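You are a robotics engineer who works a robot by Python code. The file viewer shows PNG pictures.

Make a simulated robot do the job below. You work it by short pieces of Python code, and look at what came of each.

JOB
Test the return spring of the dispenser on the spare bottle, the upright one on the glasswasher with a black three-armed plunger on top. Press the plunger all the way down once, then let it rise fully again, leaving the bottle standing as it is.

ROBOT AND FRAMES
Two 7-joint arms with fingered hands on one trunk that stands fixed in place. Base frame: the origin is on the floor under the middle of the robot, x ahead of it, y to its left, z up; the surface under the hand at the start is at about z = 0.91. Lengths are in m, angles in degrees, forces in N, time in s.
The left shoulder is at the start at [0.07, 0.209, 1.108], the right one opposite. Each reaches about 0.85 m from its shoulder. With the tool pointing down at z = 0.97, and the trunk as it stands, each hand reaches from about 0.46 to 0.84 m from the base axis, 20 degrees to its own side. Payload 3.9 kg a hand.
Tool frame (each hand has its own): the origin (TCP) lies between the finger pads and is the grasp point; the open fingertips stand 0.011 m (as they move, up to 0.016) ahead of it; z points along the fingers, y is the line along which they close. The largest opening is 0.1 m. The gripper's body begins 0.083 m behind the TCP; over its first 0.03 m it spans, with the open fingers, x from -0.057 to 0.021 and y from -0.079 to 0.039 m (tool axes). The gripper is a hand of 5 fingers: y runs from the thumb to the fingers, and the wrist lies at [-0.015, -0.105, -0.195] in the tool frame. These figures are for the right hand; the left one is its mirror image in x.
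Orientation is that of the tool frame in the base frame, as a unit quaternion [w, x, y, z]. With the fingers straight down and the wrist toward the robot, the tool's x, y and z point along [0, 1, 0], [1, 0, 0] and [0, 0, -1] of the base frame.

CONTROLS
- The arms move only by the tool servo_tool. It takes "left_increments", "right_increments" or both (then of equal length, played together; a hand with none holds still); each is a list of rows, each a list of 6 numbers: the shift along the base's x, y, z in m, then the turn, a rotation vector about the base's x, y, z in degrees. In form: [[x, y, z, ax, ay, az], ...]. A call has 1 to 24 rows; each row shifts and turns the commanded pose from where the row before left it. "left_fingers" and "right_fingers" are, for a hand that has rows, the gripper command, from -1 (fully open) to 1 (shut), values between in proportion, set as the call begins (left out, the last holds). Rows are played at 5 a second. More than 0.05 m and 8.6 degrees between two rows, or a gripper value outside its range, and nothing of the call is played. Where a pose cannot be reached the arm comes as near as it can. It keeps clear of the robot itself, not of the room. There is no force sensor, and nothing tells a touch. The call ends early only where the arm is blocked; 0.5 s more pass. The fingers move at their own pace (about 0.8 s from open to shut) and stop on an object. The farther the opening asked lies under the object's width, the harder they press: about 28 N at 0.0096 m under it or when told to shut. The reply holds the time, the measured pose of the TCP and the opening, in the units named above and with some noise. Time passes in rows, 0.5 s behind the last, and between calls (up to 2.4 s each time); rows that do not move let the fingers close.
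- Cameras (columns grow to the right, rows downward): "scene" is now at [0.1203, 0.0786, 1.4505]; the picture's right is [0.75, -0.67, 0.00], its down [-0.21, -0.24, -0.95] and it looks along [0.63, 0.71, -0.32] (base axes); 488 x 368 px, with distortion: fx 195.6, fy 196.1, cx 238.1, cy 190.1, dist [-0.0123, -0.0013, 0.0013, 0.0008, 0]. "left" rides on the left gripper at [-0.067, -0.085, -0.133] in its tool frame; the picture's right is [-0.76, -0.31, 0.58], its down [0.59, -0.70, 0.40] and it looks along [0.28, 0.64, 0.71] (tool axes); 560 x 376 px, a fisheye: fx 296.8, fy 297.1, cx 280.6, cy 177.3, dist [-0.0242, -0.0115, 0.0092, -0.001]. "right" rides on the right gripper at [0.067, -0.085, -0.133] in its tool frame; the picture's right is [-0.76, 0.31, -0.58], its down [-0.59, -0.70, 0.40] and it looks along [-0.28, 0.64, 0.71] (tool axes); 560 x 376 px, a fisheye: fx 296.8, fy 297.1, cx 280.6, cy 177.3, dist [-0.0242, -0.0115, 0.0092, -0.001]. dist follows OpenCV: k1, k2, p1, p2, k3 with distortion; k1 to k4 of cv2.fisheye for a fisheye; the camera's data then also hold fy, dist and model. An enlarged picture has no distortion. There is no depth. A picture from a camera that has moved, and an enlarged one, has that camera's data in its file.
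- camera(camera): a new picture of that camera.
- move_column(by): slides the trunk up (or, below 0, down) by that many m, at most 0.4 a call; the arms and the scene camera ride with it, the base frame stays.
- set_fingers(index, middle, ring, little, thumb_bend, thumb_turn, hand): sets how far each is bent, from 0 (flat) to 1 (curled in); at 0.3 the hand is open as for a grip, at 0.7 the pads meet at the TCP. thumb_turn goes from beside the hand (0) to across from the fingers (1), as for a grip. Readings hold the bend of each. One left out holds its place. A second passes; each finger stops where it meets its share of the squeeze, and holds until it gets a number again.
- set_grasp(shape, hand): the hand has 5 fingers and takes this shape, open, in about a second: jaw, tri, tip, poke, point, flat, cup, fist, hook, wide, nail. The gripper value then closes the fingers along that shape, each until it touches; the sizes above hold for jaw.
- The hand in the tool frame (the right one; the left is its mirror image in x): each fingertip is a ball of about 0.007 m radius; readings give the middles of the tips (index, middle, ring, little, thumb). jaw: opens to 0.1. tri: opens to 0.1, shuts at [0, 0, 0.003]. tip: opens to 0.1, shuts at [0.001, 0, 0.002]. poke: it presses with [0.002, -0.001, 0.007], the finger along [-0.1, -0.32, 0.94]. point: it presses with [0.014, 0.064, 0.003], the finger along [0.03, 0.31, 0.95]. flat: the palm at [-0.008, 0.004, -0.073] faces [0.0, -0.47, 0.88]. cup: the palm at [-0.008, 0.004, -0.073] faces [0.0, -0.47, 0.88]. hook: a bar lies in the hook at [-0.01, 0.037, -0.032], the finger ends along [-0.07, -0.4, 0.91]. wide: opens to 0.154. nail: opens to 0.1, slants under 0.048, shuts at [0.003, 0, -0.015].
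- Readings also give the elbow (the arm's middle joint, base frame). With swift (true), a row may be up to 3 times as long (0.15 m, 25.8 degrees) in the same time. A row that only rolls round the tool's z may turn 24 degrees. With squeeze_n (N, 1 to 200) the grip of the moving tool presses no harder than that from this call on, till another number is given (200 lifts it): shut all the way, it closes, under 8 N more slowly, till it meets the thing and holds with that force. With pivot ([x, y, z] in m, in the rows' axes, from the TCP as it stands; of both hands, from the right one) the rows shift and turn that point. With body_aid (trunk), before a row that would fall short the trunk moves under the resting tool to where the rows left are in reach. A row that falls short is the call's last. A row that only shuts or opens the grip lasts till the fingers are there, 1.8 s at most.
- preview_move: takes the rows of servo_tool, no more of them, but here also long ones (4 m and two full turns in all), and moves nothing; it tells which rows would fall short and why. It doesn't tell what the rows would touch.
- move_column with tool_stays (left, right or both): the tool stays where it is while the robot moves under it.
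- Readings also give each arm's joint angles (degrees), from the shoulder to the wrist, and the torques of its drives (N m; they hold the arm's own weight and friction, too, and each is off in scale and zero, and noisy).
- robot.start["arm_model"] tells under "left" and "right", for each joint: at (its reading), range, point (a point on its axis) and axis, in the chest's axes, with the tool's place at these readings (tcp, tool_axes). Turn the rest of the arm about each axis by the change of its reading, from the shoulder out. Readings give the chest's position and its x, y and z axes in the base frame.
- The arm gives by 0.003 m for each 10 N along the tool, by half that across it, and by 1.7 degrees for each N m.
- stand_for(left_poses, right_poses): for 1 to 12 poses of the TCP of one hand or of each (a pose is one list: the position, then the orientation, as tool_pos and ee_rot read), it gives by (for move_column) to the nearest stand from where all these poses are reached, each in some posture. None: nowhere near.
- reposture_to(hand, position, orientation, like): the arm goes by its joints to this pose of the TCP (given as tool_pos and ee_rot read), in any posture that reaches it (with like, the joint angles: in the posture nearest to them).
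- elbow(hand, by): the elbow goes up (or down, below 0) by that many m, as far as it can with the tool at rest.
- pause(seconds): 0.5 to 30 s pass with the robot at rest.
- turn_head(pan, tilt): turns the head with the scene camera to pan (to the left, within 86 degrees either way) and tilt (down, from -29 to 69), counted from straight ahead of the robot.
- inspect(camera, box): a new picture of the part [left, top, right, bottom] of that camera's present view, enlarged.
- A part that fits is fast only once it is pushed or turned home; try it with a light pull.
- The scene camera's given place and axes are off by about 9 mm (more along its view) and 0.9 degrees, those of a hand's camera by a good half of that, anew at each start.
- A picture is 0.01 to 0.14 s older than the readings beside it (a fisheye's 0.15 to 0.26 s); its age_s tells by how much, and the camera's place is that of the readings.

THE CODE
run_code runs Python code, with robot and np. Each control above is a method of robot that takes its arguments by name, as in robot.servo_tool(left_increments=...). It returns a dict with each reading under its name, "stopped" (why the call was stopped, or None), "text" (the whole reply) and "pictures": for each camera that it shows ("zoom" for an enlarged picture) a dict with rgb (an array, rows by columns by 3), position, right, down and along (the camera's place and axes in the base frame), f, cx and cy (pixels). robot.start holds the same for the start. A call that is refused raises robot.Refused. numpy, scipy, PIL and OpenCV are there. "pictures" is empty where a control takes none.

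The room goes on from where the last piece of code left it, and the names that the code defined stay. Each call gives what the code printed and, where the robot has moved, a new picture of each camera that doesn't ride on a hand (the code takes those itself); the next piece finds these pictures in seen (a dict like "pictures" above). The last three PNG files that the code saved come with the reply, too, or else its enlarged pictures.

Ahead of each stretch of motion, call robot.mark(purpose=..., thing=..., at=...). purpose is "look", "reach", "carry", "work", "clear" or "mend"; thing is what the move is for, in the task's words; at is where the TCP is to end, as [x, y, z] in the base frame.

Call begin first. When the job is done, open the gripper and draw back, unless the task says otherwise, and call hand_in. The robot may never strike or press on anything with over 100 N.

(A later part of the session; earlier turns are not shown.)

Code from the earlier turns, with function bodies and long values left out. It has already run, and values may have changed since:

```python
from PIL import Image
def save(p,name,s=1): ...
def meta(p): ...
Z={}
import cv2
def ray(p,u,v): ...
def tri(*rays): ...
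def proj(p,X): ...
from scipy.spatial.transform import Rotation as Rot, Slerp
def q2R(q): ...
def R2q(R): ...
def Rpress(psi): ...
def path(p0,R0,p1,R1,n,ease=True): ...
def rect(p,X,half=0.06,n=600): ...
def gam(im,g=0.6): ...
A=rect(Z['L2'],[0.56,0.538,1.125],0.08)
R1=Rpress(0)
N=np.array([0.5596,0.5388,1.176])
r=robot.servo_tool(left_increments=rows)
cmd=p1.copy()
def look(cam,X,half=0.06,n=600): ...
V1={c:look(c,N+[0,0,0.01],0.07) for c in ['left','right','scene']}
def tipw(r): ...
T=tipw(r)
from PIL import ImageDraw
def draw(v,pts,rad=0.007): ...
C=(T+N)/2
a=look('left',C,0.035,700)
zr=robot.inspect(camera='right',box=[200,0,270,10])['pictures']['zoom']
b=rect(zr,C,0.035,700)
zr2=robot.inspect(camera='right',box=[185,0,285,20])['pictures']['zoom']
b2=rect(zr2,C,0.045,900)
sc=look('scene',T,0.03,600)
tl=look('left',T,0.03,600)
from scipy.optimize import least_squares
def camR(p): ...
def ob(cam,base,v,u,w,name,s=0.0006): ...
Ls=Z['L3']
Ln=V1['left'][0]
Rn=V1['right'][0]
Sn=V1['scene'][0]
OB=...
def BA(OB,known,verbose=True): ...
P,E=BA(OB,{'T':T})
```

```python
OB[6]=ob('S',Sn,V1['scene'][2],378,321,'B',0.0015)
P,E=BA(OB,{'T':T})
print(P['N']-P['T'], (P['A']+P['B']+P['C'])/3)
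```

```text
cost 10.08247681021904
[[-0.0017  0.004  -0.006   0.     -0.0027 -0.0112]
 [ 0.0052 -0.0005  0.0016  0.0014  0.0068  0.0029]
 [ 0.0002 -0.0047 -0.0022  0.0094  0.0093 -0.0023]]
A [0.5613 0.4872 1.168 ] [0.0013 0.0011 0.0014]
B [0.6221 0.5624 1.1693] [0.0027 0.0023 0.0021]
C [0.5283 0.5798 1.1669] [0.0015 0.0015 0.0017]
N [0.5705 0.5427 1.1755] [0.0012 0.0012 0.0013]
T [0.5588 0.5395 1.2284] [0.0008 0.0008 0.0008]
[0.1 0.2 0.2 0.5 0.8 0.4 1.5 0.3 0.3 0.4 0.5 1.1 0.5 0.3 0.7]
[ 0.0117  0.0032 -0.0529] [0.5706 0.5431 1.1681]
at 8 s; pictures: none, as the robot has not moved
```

```python
N=P['N'].copy()
d=N-P['T']+[0,0,0.015]
robot.mark(purpose="reach", thing="plunger of the dispenser on the spare bottle", at=(cmd+d).tolist())
rows=[[d[0]*a_,d[1]*a_,d[2]*b_,0,0,0] for a_,b_ in [(0.3,0.2),(0.4,0.35),(0.25,0.3),(0.05,0.15)]]
r=robot.servo_tool(left_increments=rows); cmd=cmd+d
def show(r):
    print('t',r['time'],'stopped',r['stopped'],'tcp',r['left_tool_pos'],'err mm',np.round((np.array(r['left_tool_pos'])-cmd)*1000,1),'rot',np.round((q2R(r['left_ee_rot'])*R1.inv()).as_rotvec(degrees=True),2))
    print(' tip',r['left_fingertips'][0],tipw(r),'bend',r['left_bend'],'tq',r['left_joint torques'],'q',r['left_joint angles'])
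show(r)
def corr(v,base,e):
    Rc=camR(base);Q=Rc@Rot.from_rotvec(e[3:]).as_matrix()@Rc.T
    w=dict(v);w['position']=np.array(v['position'])+Rc@e[:3]
    for k in ['right','down','along']: w[k]=Q@np.array(v[k])
    return w
def views(X,half=0.04,n=800):
    pl,zl,_=look('left',X,half*1.15,9)
    pr=robot.camera(camera='right')['pictures']['right']
    zr=robot.inspect(camera='right',box=[190,0,265,25])['pictures']['zoom']
    return dict(pl=pl,pr=pr,zl=zl,zr=zr,L=rect(corr(zl,pl,E[0]),X,half,n),R=rect(corr(zr,pr,E[1]),X,half,n))
W0=views(N+[0,0,-0.005]);T0=tipw(r);r0=r
Image.fromarray(np.hstack([draw(W0[k],[(T0,0.007),(N,0.0042)]) for k in 'LR'])).save('rect.png')
```

```text
t 9.2 stopped None tcp [0.5682, 0.5461, 1.1885] err mm [-0.   1.5 -1.1] rot [-0.01 -0.15  0.01]
 tip [-0.003, 0.0018, 0.0] [0.5699 0.5431 1.1894] bend [0.72, 0.9, 0.94, 0.95, 1.0, 1.0] tq [10.25, -9.63, -5.9, -3.68, 1.03, 0.18, 0.04] q [130.0, 5.4, -83.1, 68.8, -106.7, 100.3, 76.7]
at 9 s; pictures: scene, rect.png
```

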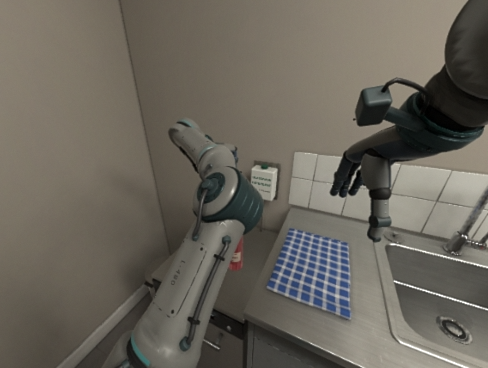

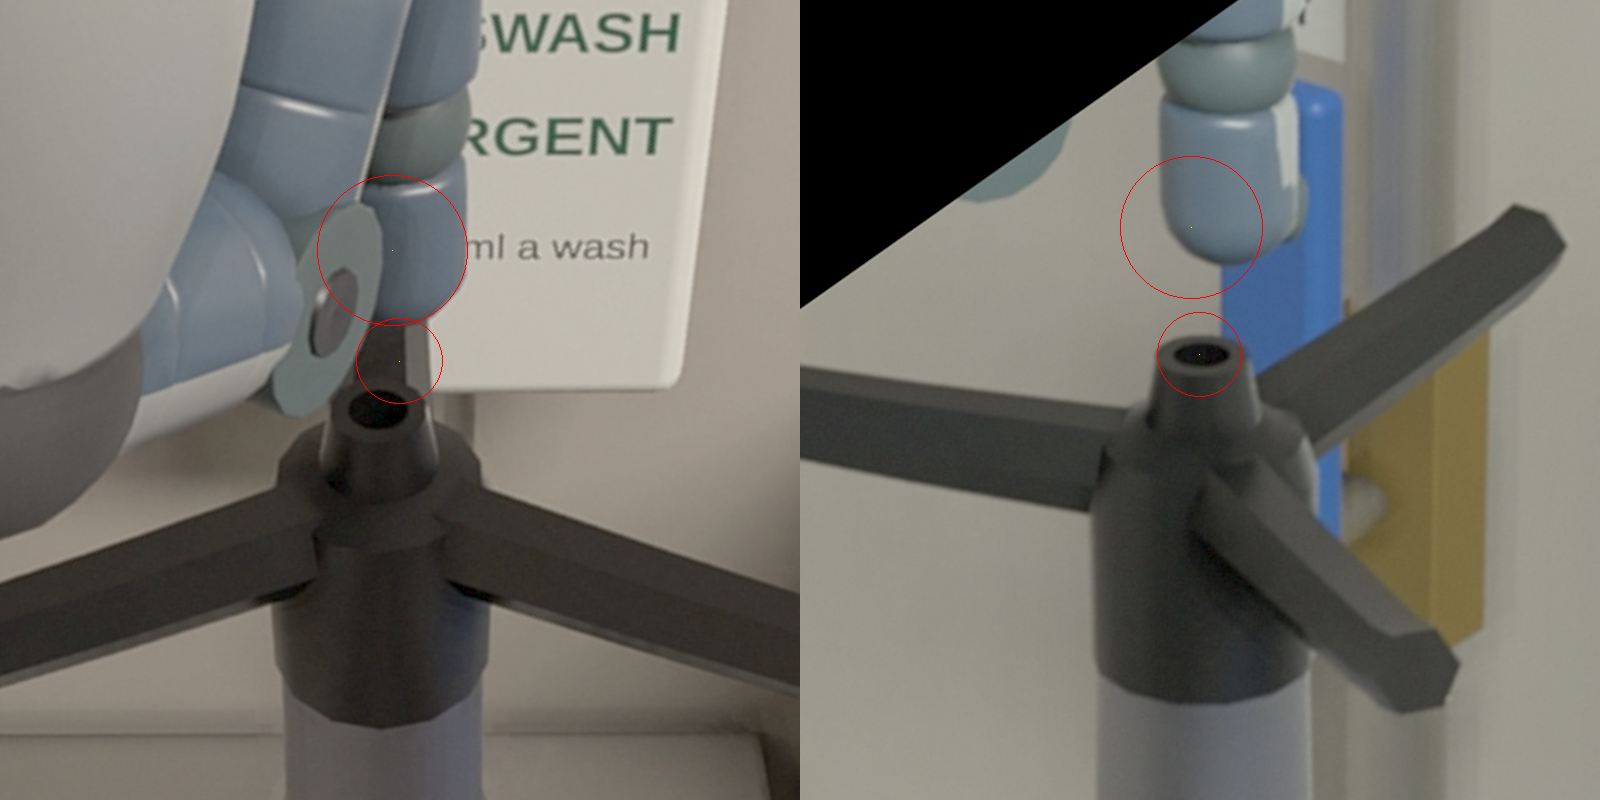

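```python
rr=robot.camera(camera='left');print(rr['text'])
W0b=views(N+[0,0,-0.005])
print(meta(W0['pl']));print(meta(W0b['pl']))
Image.fromarray(np.hstack([draw(W0b[k],[(T0,0.007),(N,0.0042)]) for k in 'LR'])).save('rect.png')
```

```text
taken
{'position': [0.4434, 0.4925, 1.2942], 'right': [-0.1172, -0.8161, -0.5658], 'down': [-0.5247, 0.5346, -0.6625], 'along': [0.8432, 0.2193, -0.4909], 'f': 296.8, 'cx': 280.6, 'cy': 177.3, 'fy': 297.1, 'dist': [-0.0242, -0.0115, 0.0092, -0.001], 'model': 'fisheye', 'age_s': 0.177}
{'position': [0.4434, 0.4925, 1.2942], 'right': [-0.1172, -0.8161, -0.5658], 'down': [-0.5247, 0.5346, -0.6625], 'along': [0.8432, 0.2193, -0.4909], 'f': 296.8, 'cx': 280.6, 'cy': 177.3, 'fy': 297.1, 'dist': [-0.0242, -0.0115, 0.0092, -0.001], 'model': 'fisheye', 'age_s': 0.177}
at 9 s; pictures: rect.png
```

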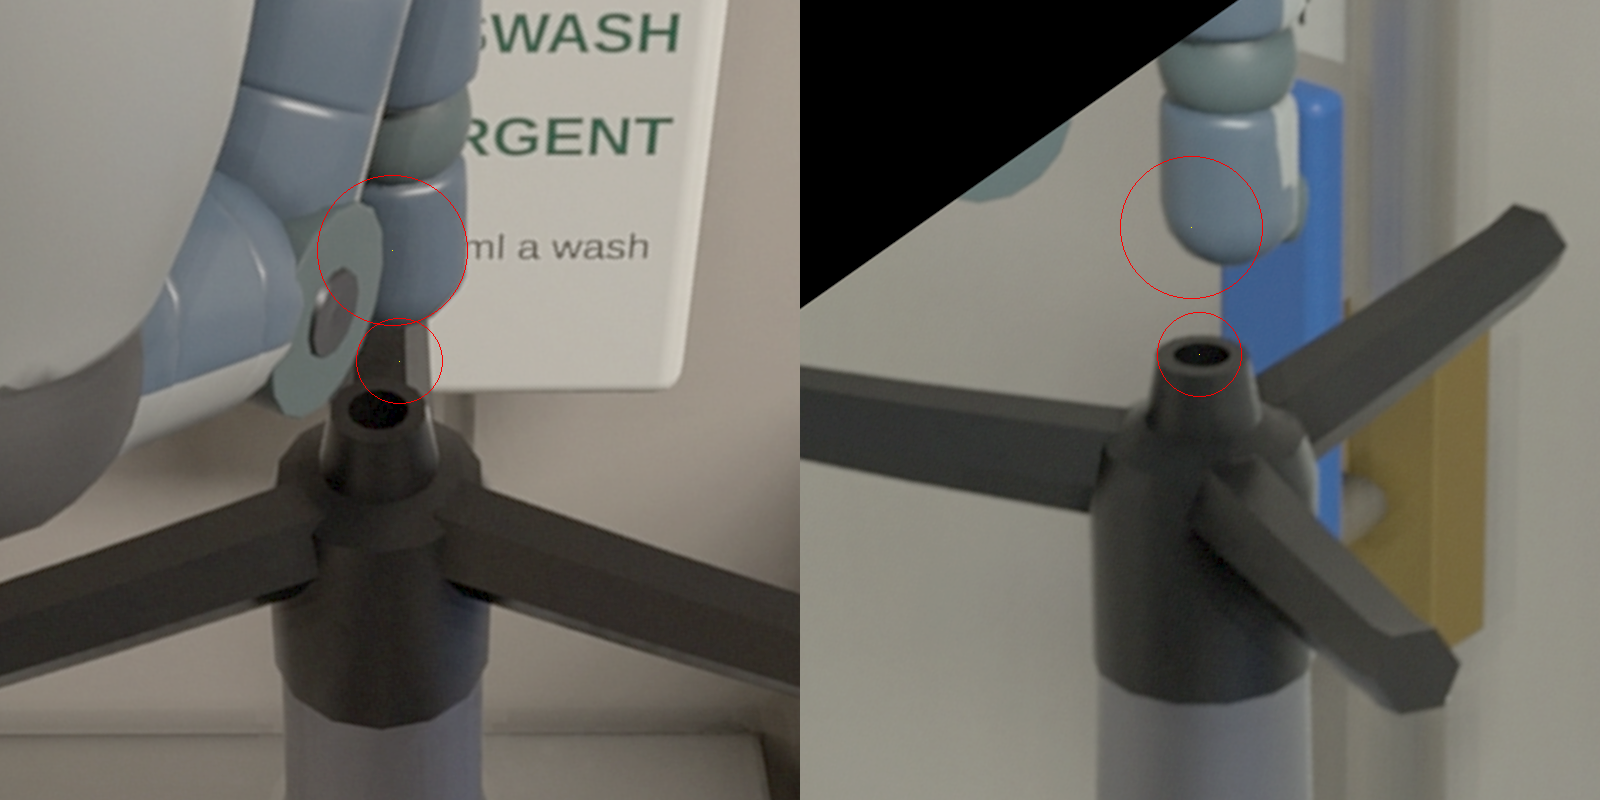

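```python
r=robot.pause(seconds=0.5);show(r)
W0=views(N+[0,0,-0.005]);T0=tipw(r);r0=r
Image.fromarray(np.hstack([draw(W0[k],[(T0,0.007),(N,0.0042)]) for k in 'LR'])).save('rect.png')
```

```text
t 9.7 stopped None tcp [0.5683, 0.546, 1.1884] err mm [ 0.1  1.4 -1.2] rot [-0.01 -0.15  0.01]
 tip [-0.003, 0.0018, 0.0] [0.57   0.543  1.1893] bend [0.72, 0.9, 0.94, 0.95, 1.0, 1.0] tq [9.9, -8.89, -6.42, -3.73, 0.99, 0.25, 0.04] q [129.9, 5.4, -83.1, 68.8, -106.7, 100.3, 76.7]
at 10 s; pictures: scene, rect.png
```

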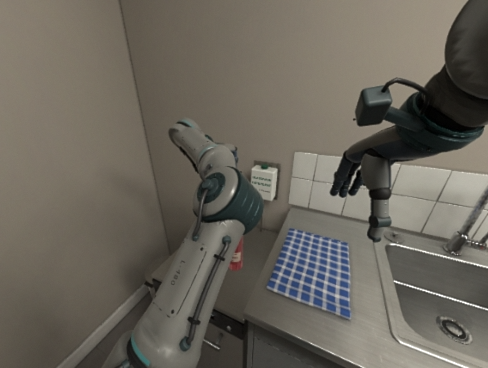

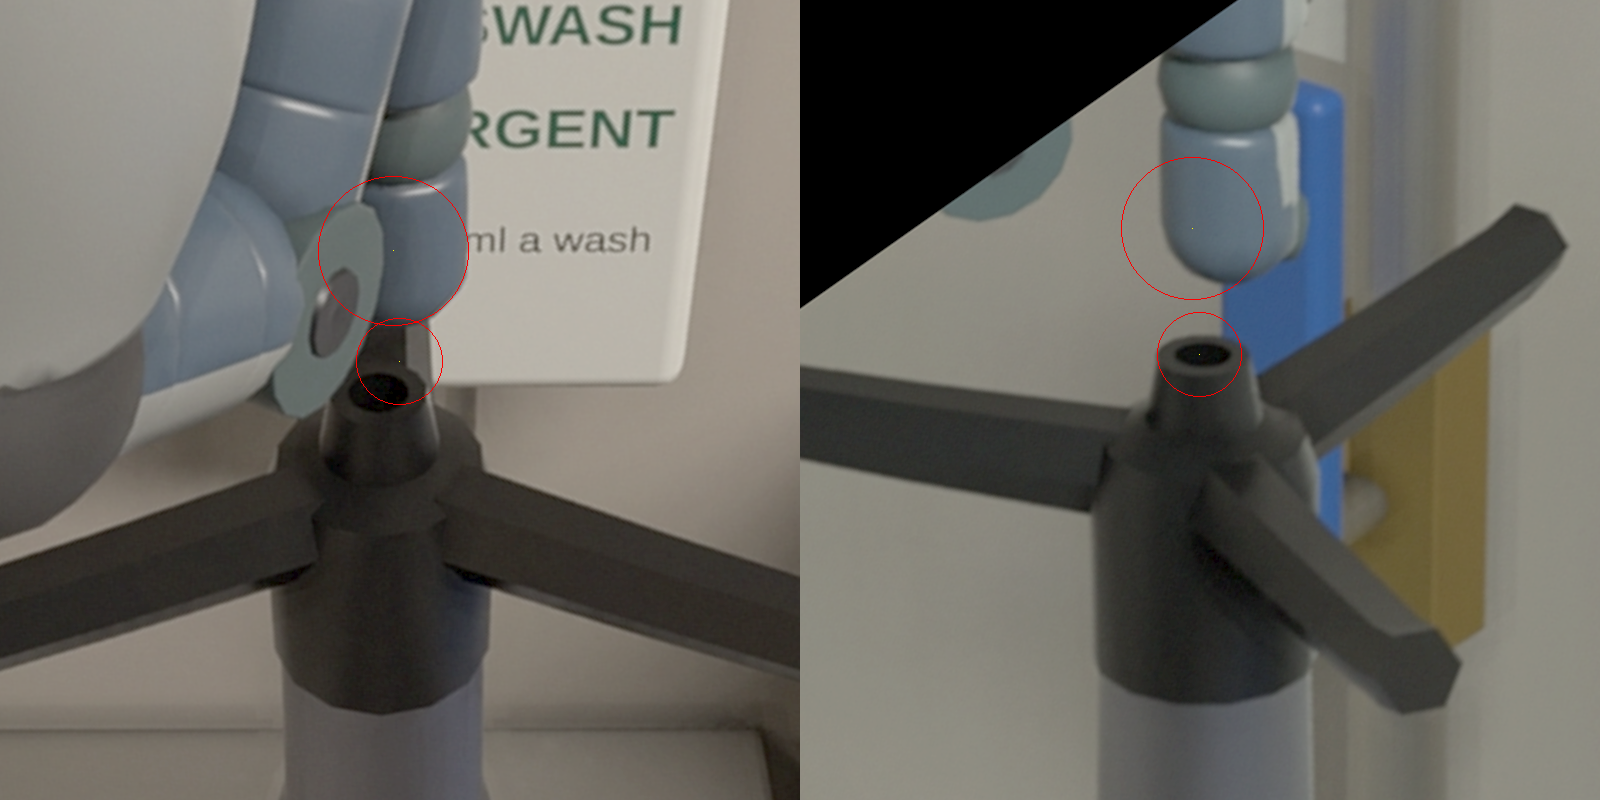

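```python
Tv,e1=tri(ray(W0['L'],401,255),ray(W0['R'],429,215))
Nv,e2=tri(ray(W0['L'],379,391),ray(W0['R'],402,354))
print(Tv,e1,Nv,e2,Nv-Tv)
for k,(u1,v1,u2,v2) in {'L':(401,255,379,391),'R':(429,215,402,354)}.items(): print(k,W0[k]['right'],W0[k]['along'])
# refit with the settled pictures only
OB2=[o for o in OB if o['cam']=='R' and o['name']!='T' or (o['cam']=='L' and np.allclose(o['o'],Ls['position']))]
def raw(W,k): return rect(W['zl' if k=='L' else 'zr'],N+[0,0,-0.005],0.04,9)
def ob2(cam,W,u,v,name,s):
    base=W['pl' if cam=='L' else 'pr'];e=E[0 if cam=='L' else 1];Rc=camR(base)
    o,d=ray(W[cam],u,v)
    return dict(cam=cam,o=np.array(base['position']),Rc=Rc,dc=Rot.from_rotvec(e[3:]).inv().apply(Rc.T@d),name=name,s=s)
OB2+=[ob2('L',W0,379,391,'N',0.0003),ob2('L',W0,401,255,'T',0.0005),ob2('R',W0,429,215,'T',0.0004)]
P2,E2=BA(OB2,{'T':T0});print(P2['N']-P2['T'])
```

```text
[0.5733 0.5433 1.1884] [0.0015957679715226296, 0.0015957679715225103] [0.5707 0.5445 1.1732] [0.0017369757737732566, 0.0017369757737733858] [-0.0026  0.0012 -0.0152]
L [ 0.3381 -0.9411  0.    ] [ 0.7069  0.2539 -0.6601]
R [ 0.8611 -0.5084  0.    ] [ 0.4556  0.7716 -0.444 ]
cost 3.061202945562139
[[-0.0018  0.0044 -0.0027 -0.0002 -0.0035 -0.0078]
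 [ 0.0029 -0.0006  0.0002  0.0009  0.0043  0.0032]
 [ 0.      0.      0.     -0.     -0.      0.    ]]
A [0.5581 0.4888 1.1665] [0.0014 0.0013 0.0014]
B [0.6206 0.5632 1.1673] [0.0028 0.0023 0.0022]
C [0.5251 0.5805 1.1663] [0.0017 0.0016 0.0016]
N [0.5674 0.544  1.1743] [0.0011 0.0011 0.0011]
T [0.5701 0.5428 1.1893] [0.0008 0.0008 0.0008]
[0.2 0.3 0.1 0.1 0.1 0.1 0.  0.  0.4 0.3 0.2]
[-0.0027  0.0012 -0.0149]
at 10 s; pictures: none, as the robot has not moved
```

```python
N=P2['N'].copy();E=E2
def rview():
    pr=robot.camera(camera='right')['pictures']['right']
    z=robot.inspect(camera='right',box=[178,0,258,62])['pictures']['zoom']
    return rect(corr(z,pr,E[1]),N+[0,0,-0.05],0.075,750)
def bview():
    return robot.inspect(camera='right',box=[125,75,195,145])['pictures']['zoom']
REF=rview();BREF=bview()
Image.fromarray(gam(REF['rgb'])).save('ref.png')
robot.mark(purpose="work", thing="plunger of the dispenser on the spare bottle: press it all the way down", at=(cmd+[-0.0027,0.0012,-0.03]).tolist())
rows=[[-0.0018,0.0008,-0.003,0,0,0],[-0.0009,0.0004,-0.003,0,0,0],[0,0,-0.003,0,0,0],[0,0,-0.003,0,0,0],[0,0,-0.003,0,0,0],[0]*6]
r=robot.servo_tool(left_increments=rows);cmd=cmd+np.array(rows)[:,:3].sum(0);show(r)
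S1=rview();W1=views(N+[0,0,-0.015])
Image.fromarray(gam(np.hstack([REF['rgb'],S1['rgb']]))).save('cmp.png')
Image.fromarray(gam(np.hstack([W1[k]['rgb'] for k in 'LR']))).save('rect.png')
```

```text
t 11.0 stopped None tcp [0.5646, 0.5471, 1.174] err mm [-0.9  1.3 -0.6] rot [-0.01 -0.15  0.01]
 tip [-0.003, 0.0018, 0.0] [0.5663 0.5441 1.1749] bend [0.72, 0.9, 0.94, 0.95, 1.0, 1.0] tq [10.22, -9.6, -6.48, -3.55, 1.02, 0.21, 0.02] q [129.5, 4.9, -82.1, 71.4, -106.0, 99.7, 74.7]
at 11 s; pictures: scene, ref.png, cmp.png, rect.png
```

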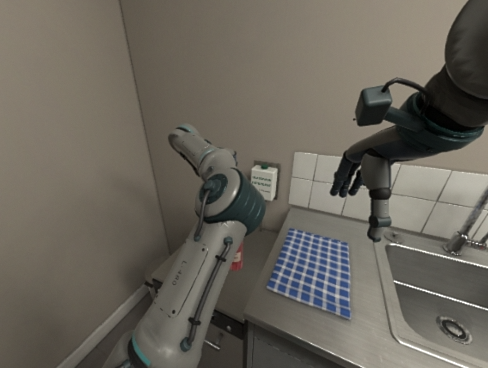

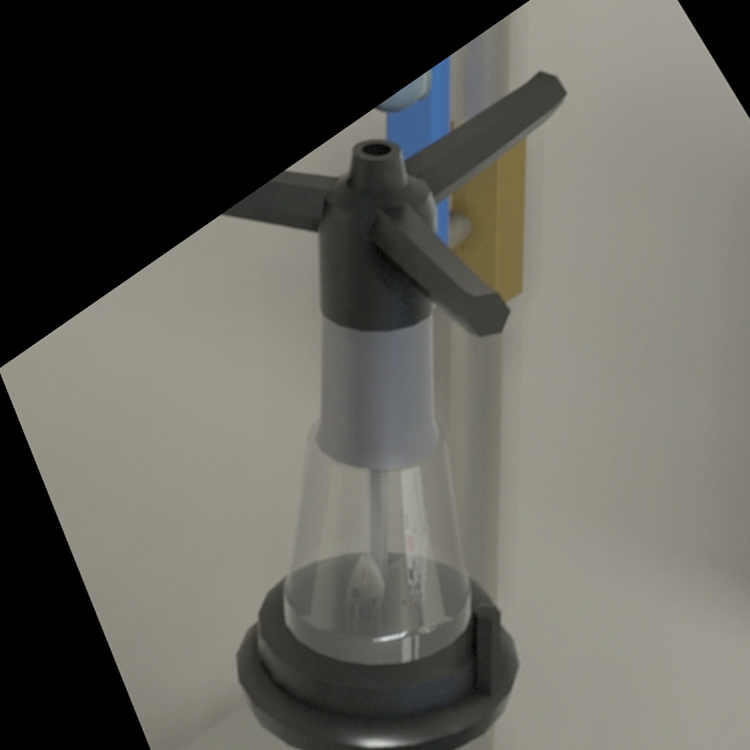

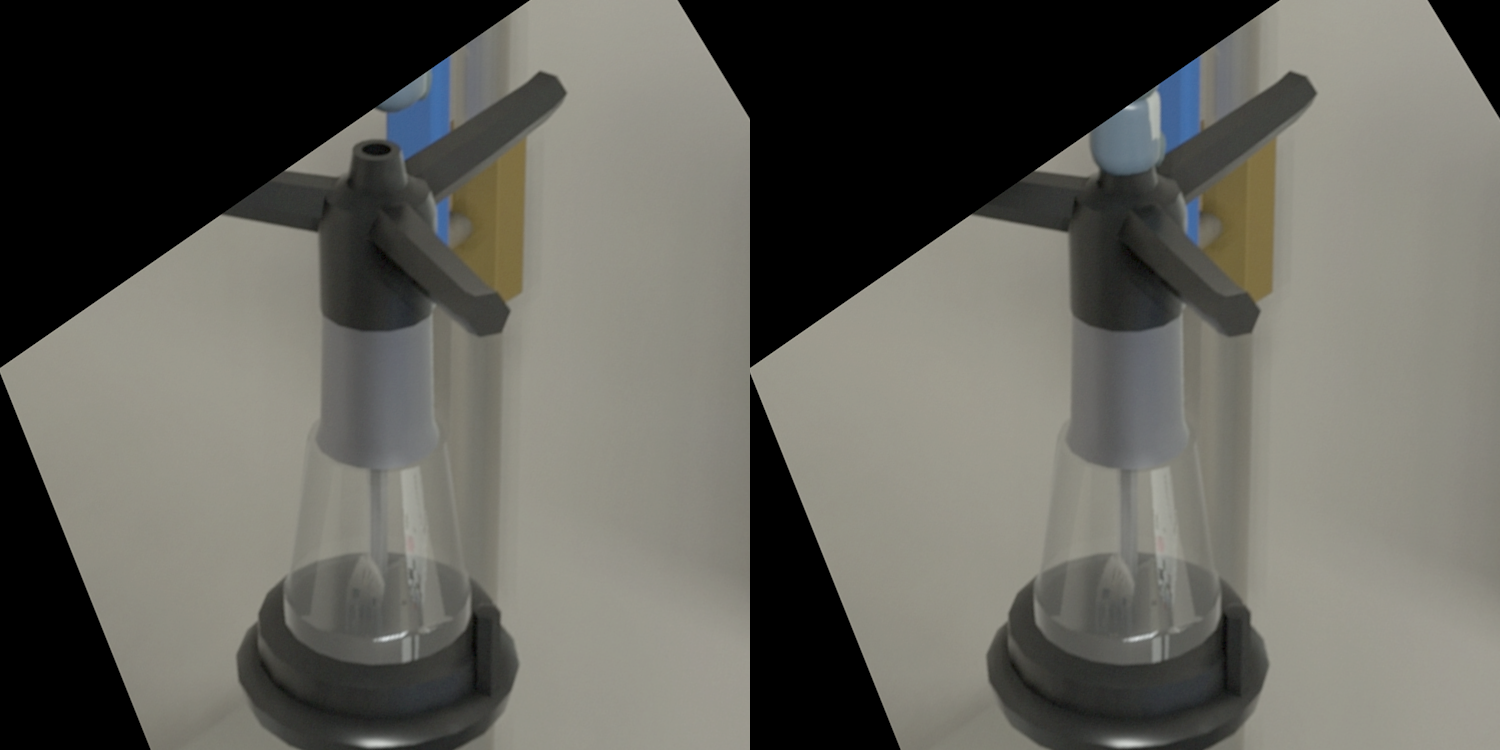

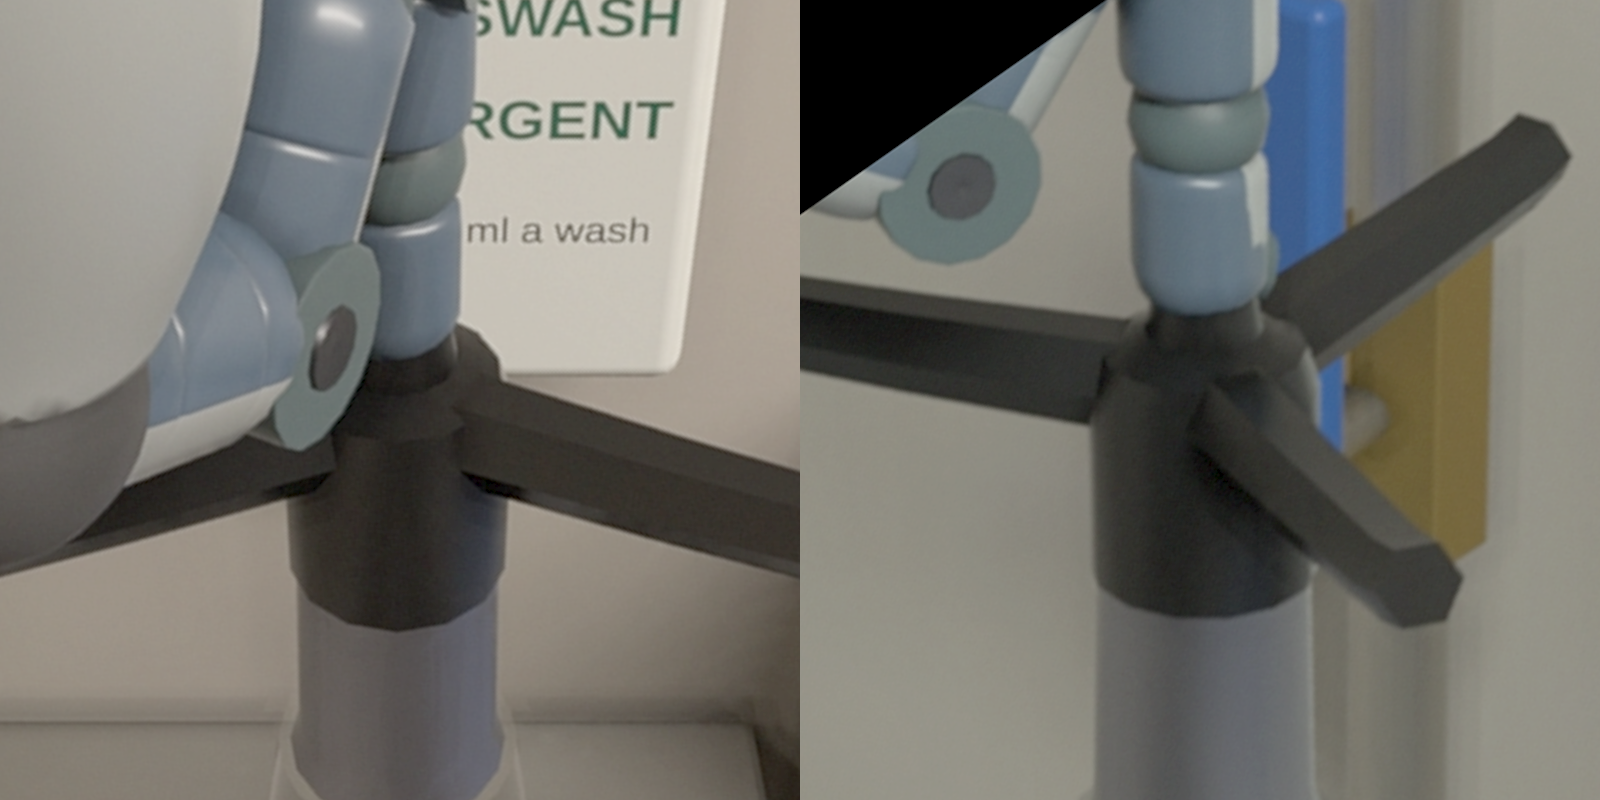

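```python
def track(ref,cur,box,search=(25,130)):
    g0=cv2.cvtColor(gam(ref['rgb']),cv2.COLOR_RGB2GRAY).astype(np.float32);g1=cv2.cvtColor(gam(cur['rgb']),cv2.COLOR_RGB2GRAY).astype(np.float32)
    x0,y0,x1,y1=box;t=g0[y0:y1,x0:x1]
    X0=max(0,x0-search[0]);Y0=max(0,y0-20)
    m=cv2.matchTemplate(g1[Y0:y1+search[1],X0:x1+search[0]],t,cv2.TM_CCOEFF_NORMED)
    _,mx,_,loc=cv2.minMaxLoc(m)
    return (loc[0]+X0-x0)/5.,(loc[1]+Y0-y0)/5.,round(mx,3)
def status(S):
    print(' hub edge',track(REF,S,(305,290,400,345)),'arm B',track(REF,S,(530,60,580,115)),'collar',track(REF,S,(225,590,530,725),(25,20)),'sleeve foot',track(REF,S,(300,440,455,480)),'cos el',np.hypot(*REF['along'][:2]))
def press(dz,n,dx=0,dy=0):
    global r,cmd
    rows=[[dx/n,dy/n,-dz/n,0,0,0]]*n+[[0]*6]
    r=robot.servo_tool(left_increments=rows);cmd=cmd+np.array(rows)[:,:3].sum(0);show(r)
    S=rview();W=views(N+[0,0,-0.025],0.05);status(S)
    Image.fromarray(gam(np.hstack([REF['rgb'],S['rgb']]))).save('cmp.png')
    Image.fromarray(gam(np.hstack([W[k]['rgb'] for k in 'LR']))).save('rect.png')
    return S,W
status(S1)
S2,W2=press(0.008,4,dx=0.0007)
```

```text
hub edge (0.0, 0.0, 0.999) arm B (0.0, 0.0, 0.999) collar (0.0, 0.0, 0.999) sleeve foot (0.0, 0.0, 0.997) cos el 0.8627613119514946
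t 12.0 stopped None tcp [0.5653, 0.5484, 1.1715] err mm [-0.9  2.6  4.9] rot [ 0.06 -0.55  0.12]
 tip [-0.003, 0.0018, 0.0] [0.567  0.5454 1.1724] bend [0.72, 0.9, 0.94, 0.95, 1.0, 1.0] tq [8.37, -7.06, -5.23, -3.16, 0.12, 0.08, -0.03] q [129.1, 4.9, -81.7, 72.0, -105.3, 99.2, 74.1]
 hub edge (0.8, 2.8, 0.999) arm B (0.6, 2.8, 0.998) collar (0.6, 0.4, 0.998) sleeve foot (0.8, 0.4, 0.996) cos el 0.8627613119514946
at 12 s; pictures: scene, cmp.png, rect.png
```

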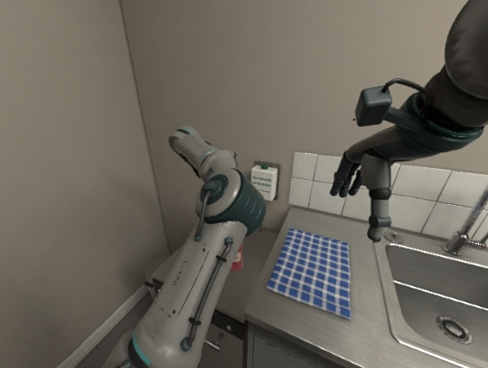

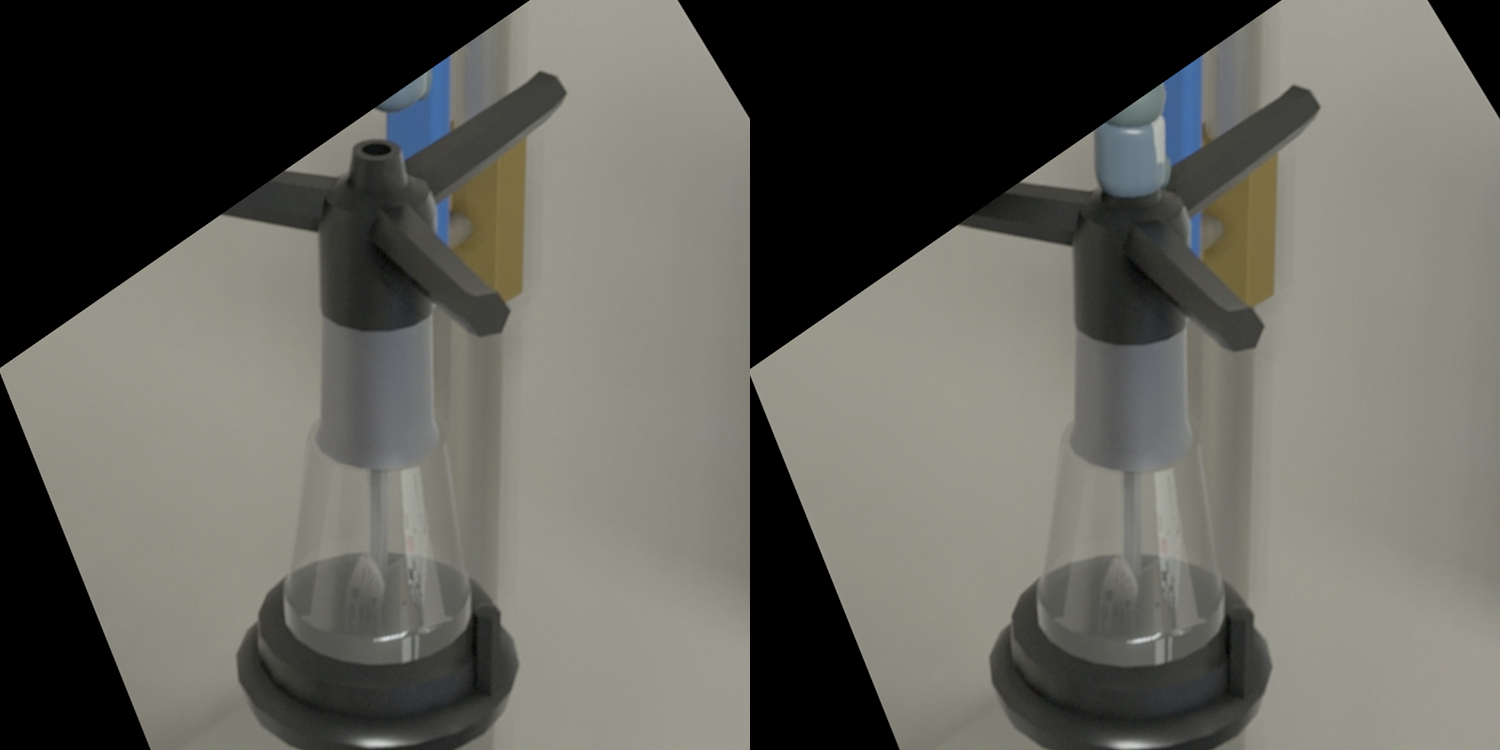

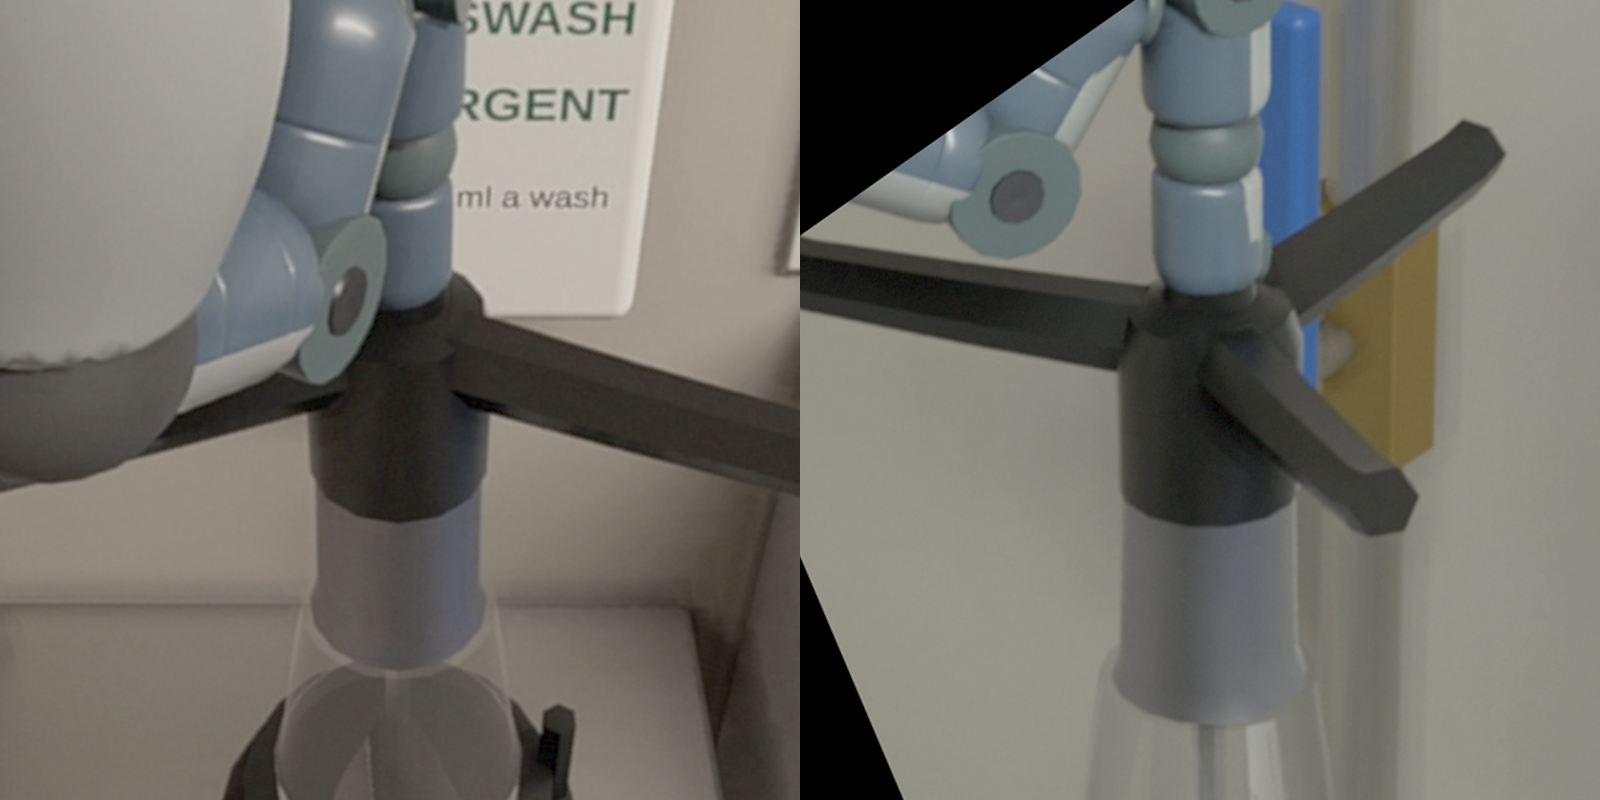

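```python
def press(dz,n,dx=0,dy=0,hold=2):
    global r,cmd
    rows=[[dx/n,dy/n,-dz/n,0,0,0]]*n+[[0]*6]*hold
    r=robot.servo_tool(left_increments=rows);cmd=cmd+np.array(rows)[:,:3].sum(0);show(r)
    S=rview();W=views(N+[0,0,-0.025],0.05);status(S)
    Image.fromarray(gam(np.hstack([REF['rgb'],S['rgb']]))).save('cmp.png')
    Image.fromarray(gam(np.hstack([W[k]['rgb'] for k in 'LR']))).save('rect.png')
    return S,W
S3,W3=press(0.010,5)
```

```text
t 13.8 stopped None tcp [0.5652, 0.5465, 1.1623] err mm [-1.   0.7  5.7] rot [ 0.16 -0.48 -0.03]
 tip [-0.003, 0.0018, 0.0] [0.5668 0.5435 1.1632] bend [0.72, 0.9, 0.94, 0.95, 1.0, 1.0] tq [6.7, -6.84, -4.08, -2.39, -0.54, 0.01, -0.01] q [128.8, 4.5, -81.1, 73.4, -104.5, 98.7, 73.0]
 hub edge (-0.2, 11.8, 0.997) arm B (-0.6, 11.8, 0.998) collar (-0.4, 1.8, 0.997) sleeve foot (-0.4, 1.8, 0.995) cos el 0.8627613119514946
at 14 s; pictures: scene, cmp.png, rect.png
```

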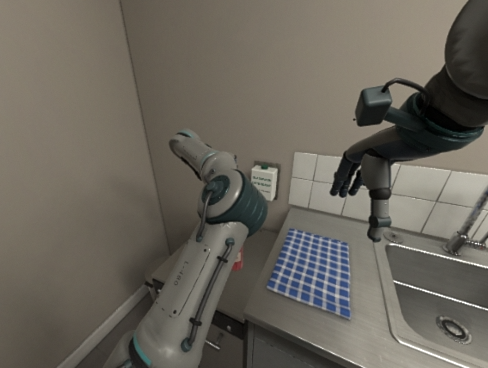

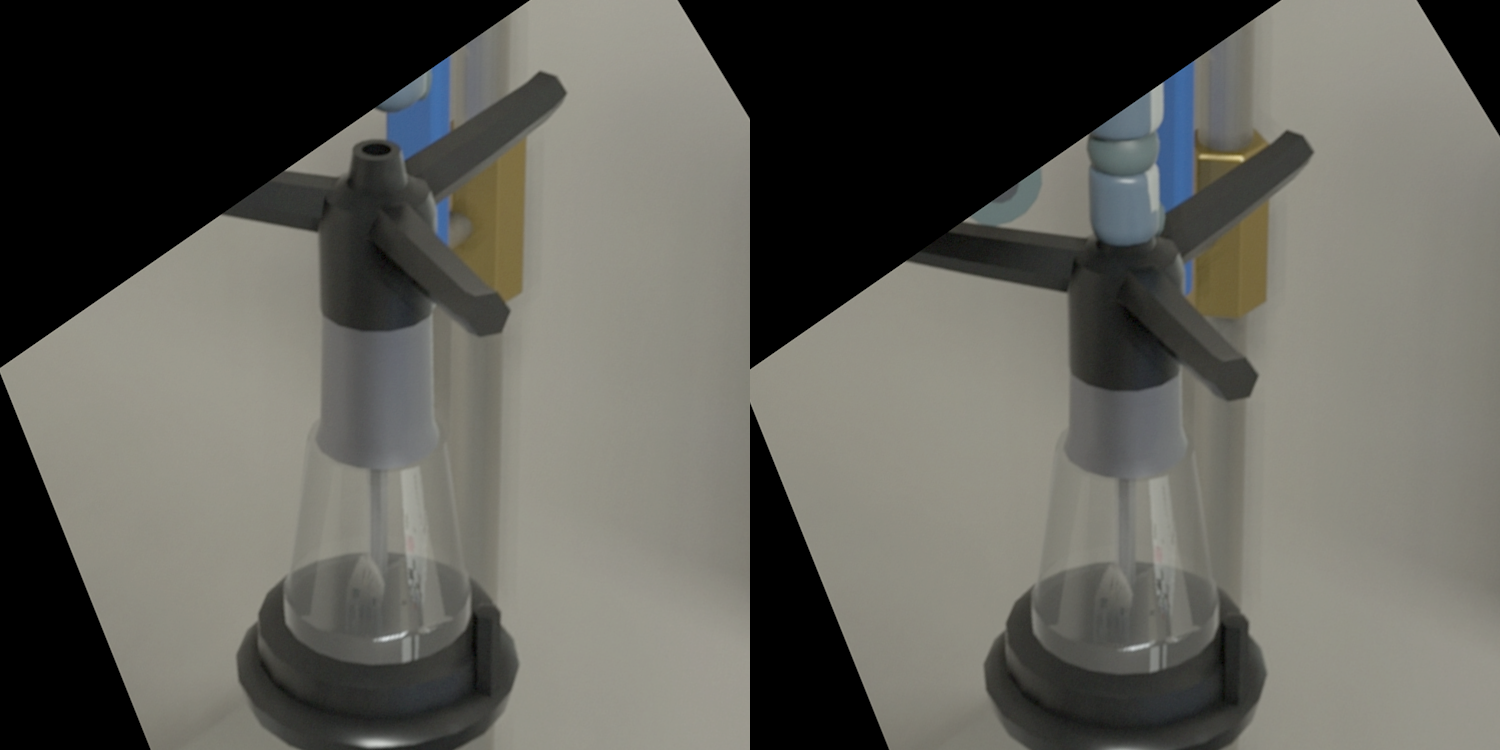

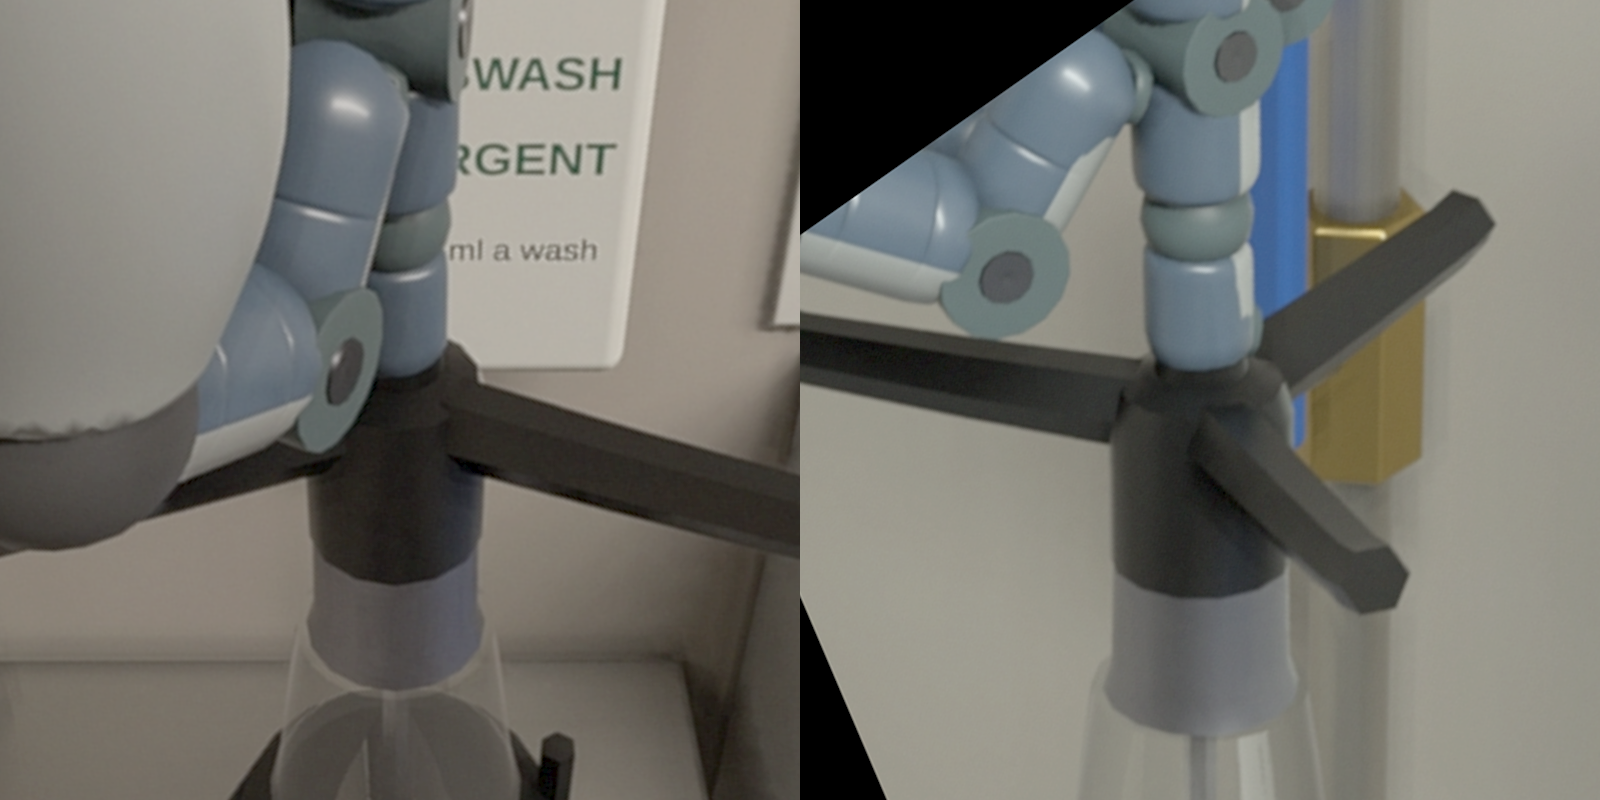

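```python
print(r['right_tool_pos'],r['right_ee_rot'],r['chest position'],r['chest axes'])
S4,W4=press(0.007,4)
print(r['right_tool_pos'],r['right_ee_rot'],r['chest position'],r['chest axes'])
```

```text
[0.4158, 0.1188, 1.2855] [0.001, 0.393, 0.92, 0.002] [-0.001, -0.0013, 1.1081] [[1.0, 0.0, 0.0012], [0.0, 1.0, 0.0007], [-0.0012, -0.0007, 1.0]]
t 15.3 stopped None tcp [0.5632, 0.5459, 1.1605] err mm [-3.   0.1 10.9] rot [ 0.2  -1.15 -0.24]
 tip [-0.003, 0.0018, 0.0] [0.5648 0.5429 1.1614] bend [0.72, 0.9, 0.94, 0.95, 1.0, 1.0] tq [3.47, -3.67, -1.88, -0.78, -2.39, -0.53, -0.13] q [128.7, 4.5, -80.8, 73.9, -104.0, 98.5, 72.4]
 hub edge (-1.6, 10.2, 0.997) arm B (-2.0, 10.0, 0.998) collar (-1.6, -0.4, 0.998) sleeve foot (-1.6, -0.4, 0.995) cos el 0.8627613119514946
[0.413, 0.1177, 1.2862] [0.001, 0.393, 0.92, 0.002] [-0.0021, -0.0002, 1.1077] [[1.0, 0.0, 0.0021], [0.0, 1.0, 0.0016], [-0.0021, -0.0016, 1.0]]
at 15 s; pictures: scene, cmp.png, rect.png
```

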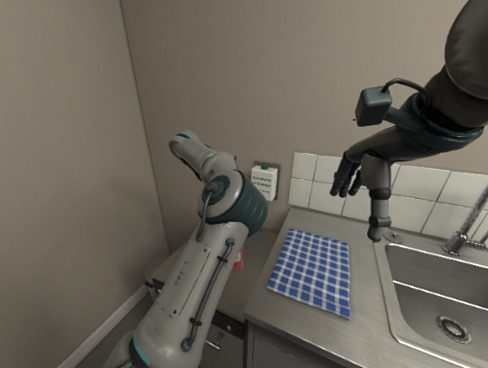

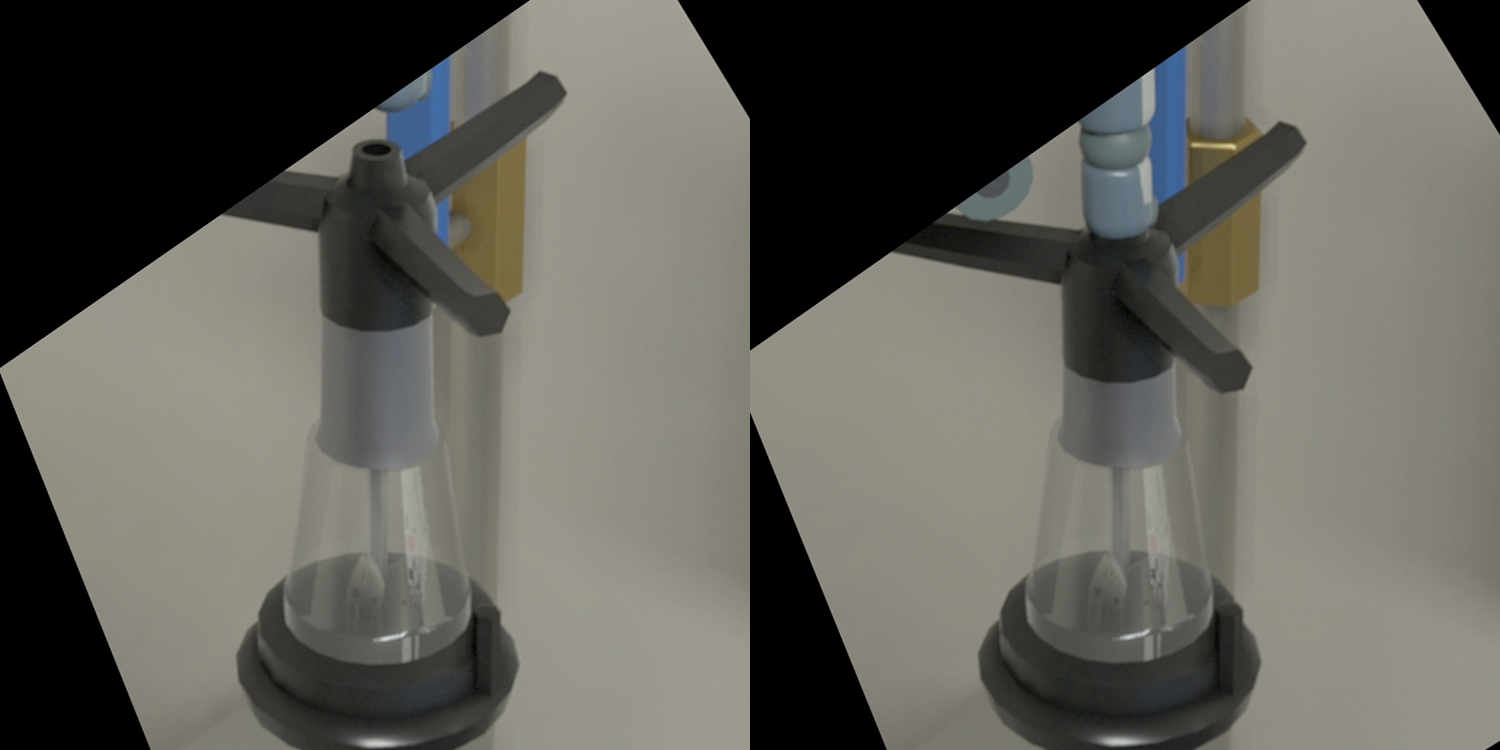

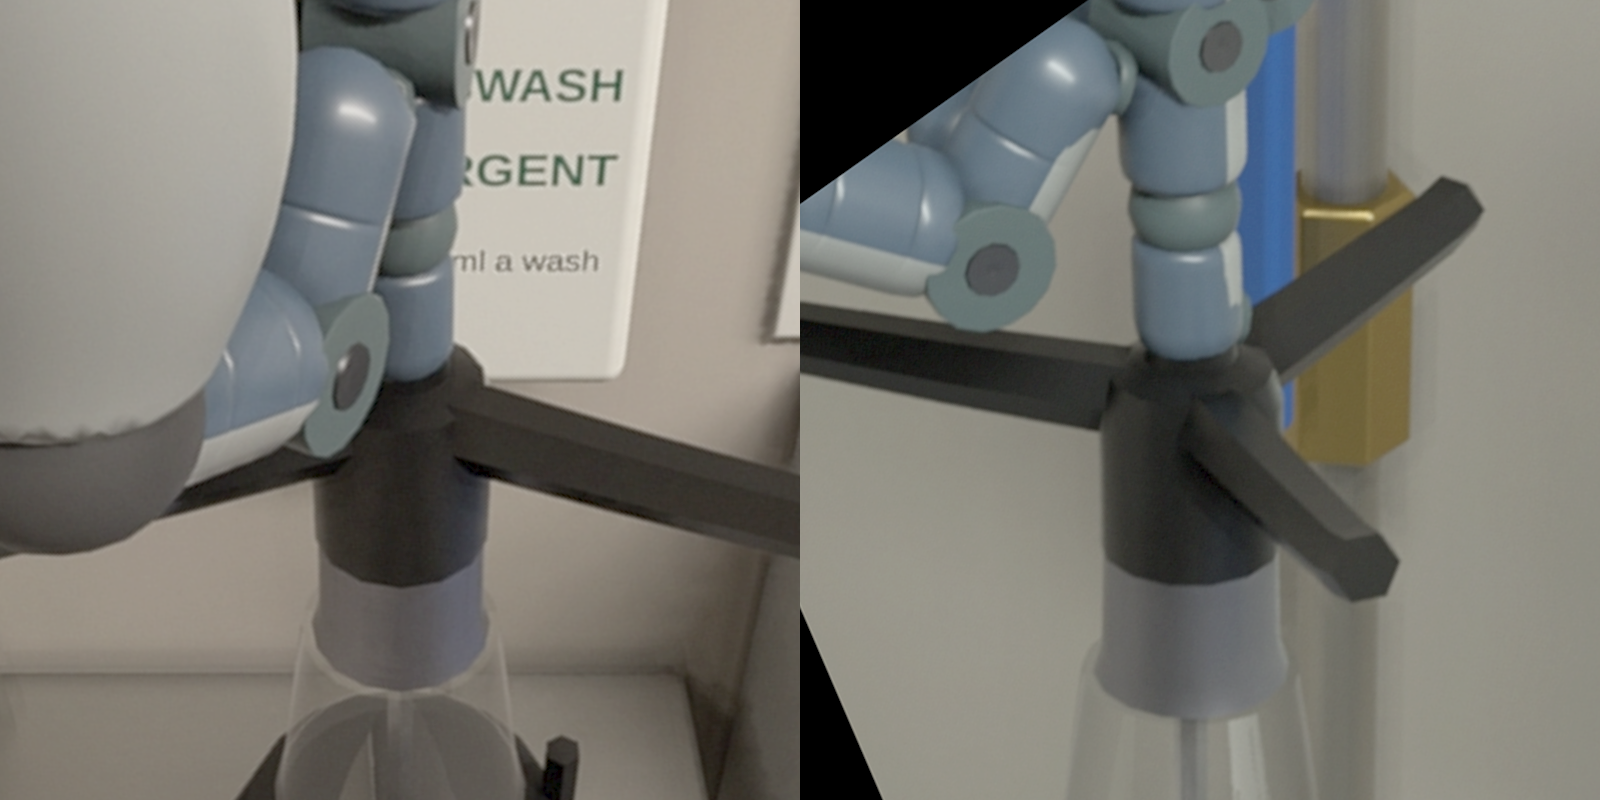

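```python
S5,W5=press(0.004,2,dx=0.0005)
```

```text
t 16.4 stopped None tcp [0.5658, 0.5456, 1.1621] err mm [-0.9 -0.2 16.5] rot [ 0.26 -1.4  -0.13]
 tip [-0.0039, 0.0012, 0.0005] [0.567  0.5417 1.1624] bend [0.72, 0.9, 0.94, 0.95, 1.0, 1.0] tq [1.19, -1.67, -0.45, -0.04, -3.54, -0.77, -0.16] q [128.7, 4.4, -80.7, 74.0, -103.5, 98.3, 72.2]
 hub edge (1.4, 11.4, 0.997) arm B (1.2, 11.0, 0.997) collar (1.2, 1.0, 0.995) sleeve foot (1.4, 1.0, 0.994) cos el 0.8627613119514946
at 16 s; pictures: scene, cmp.png, rect.png
```

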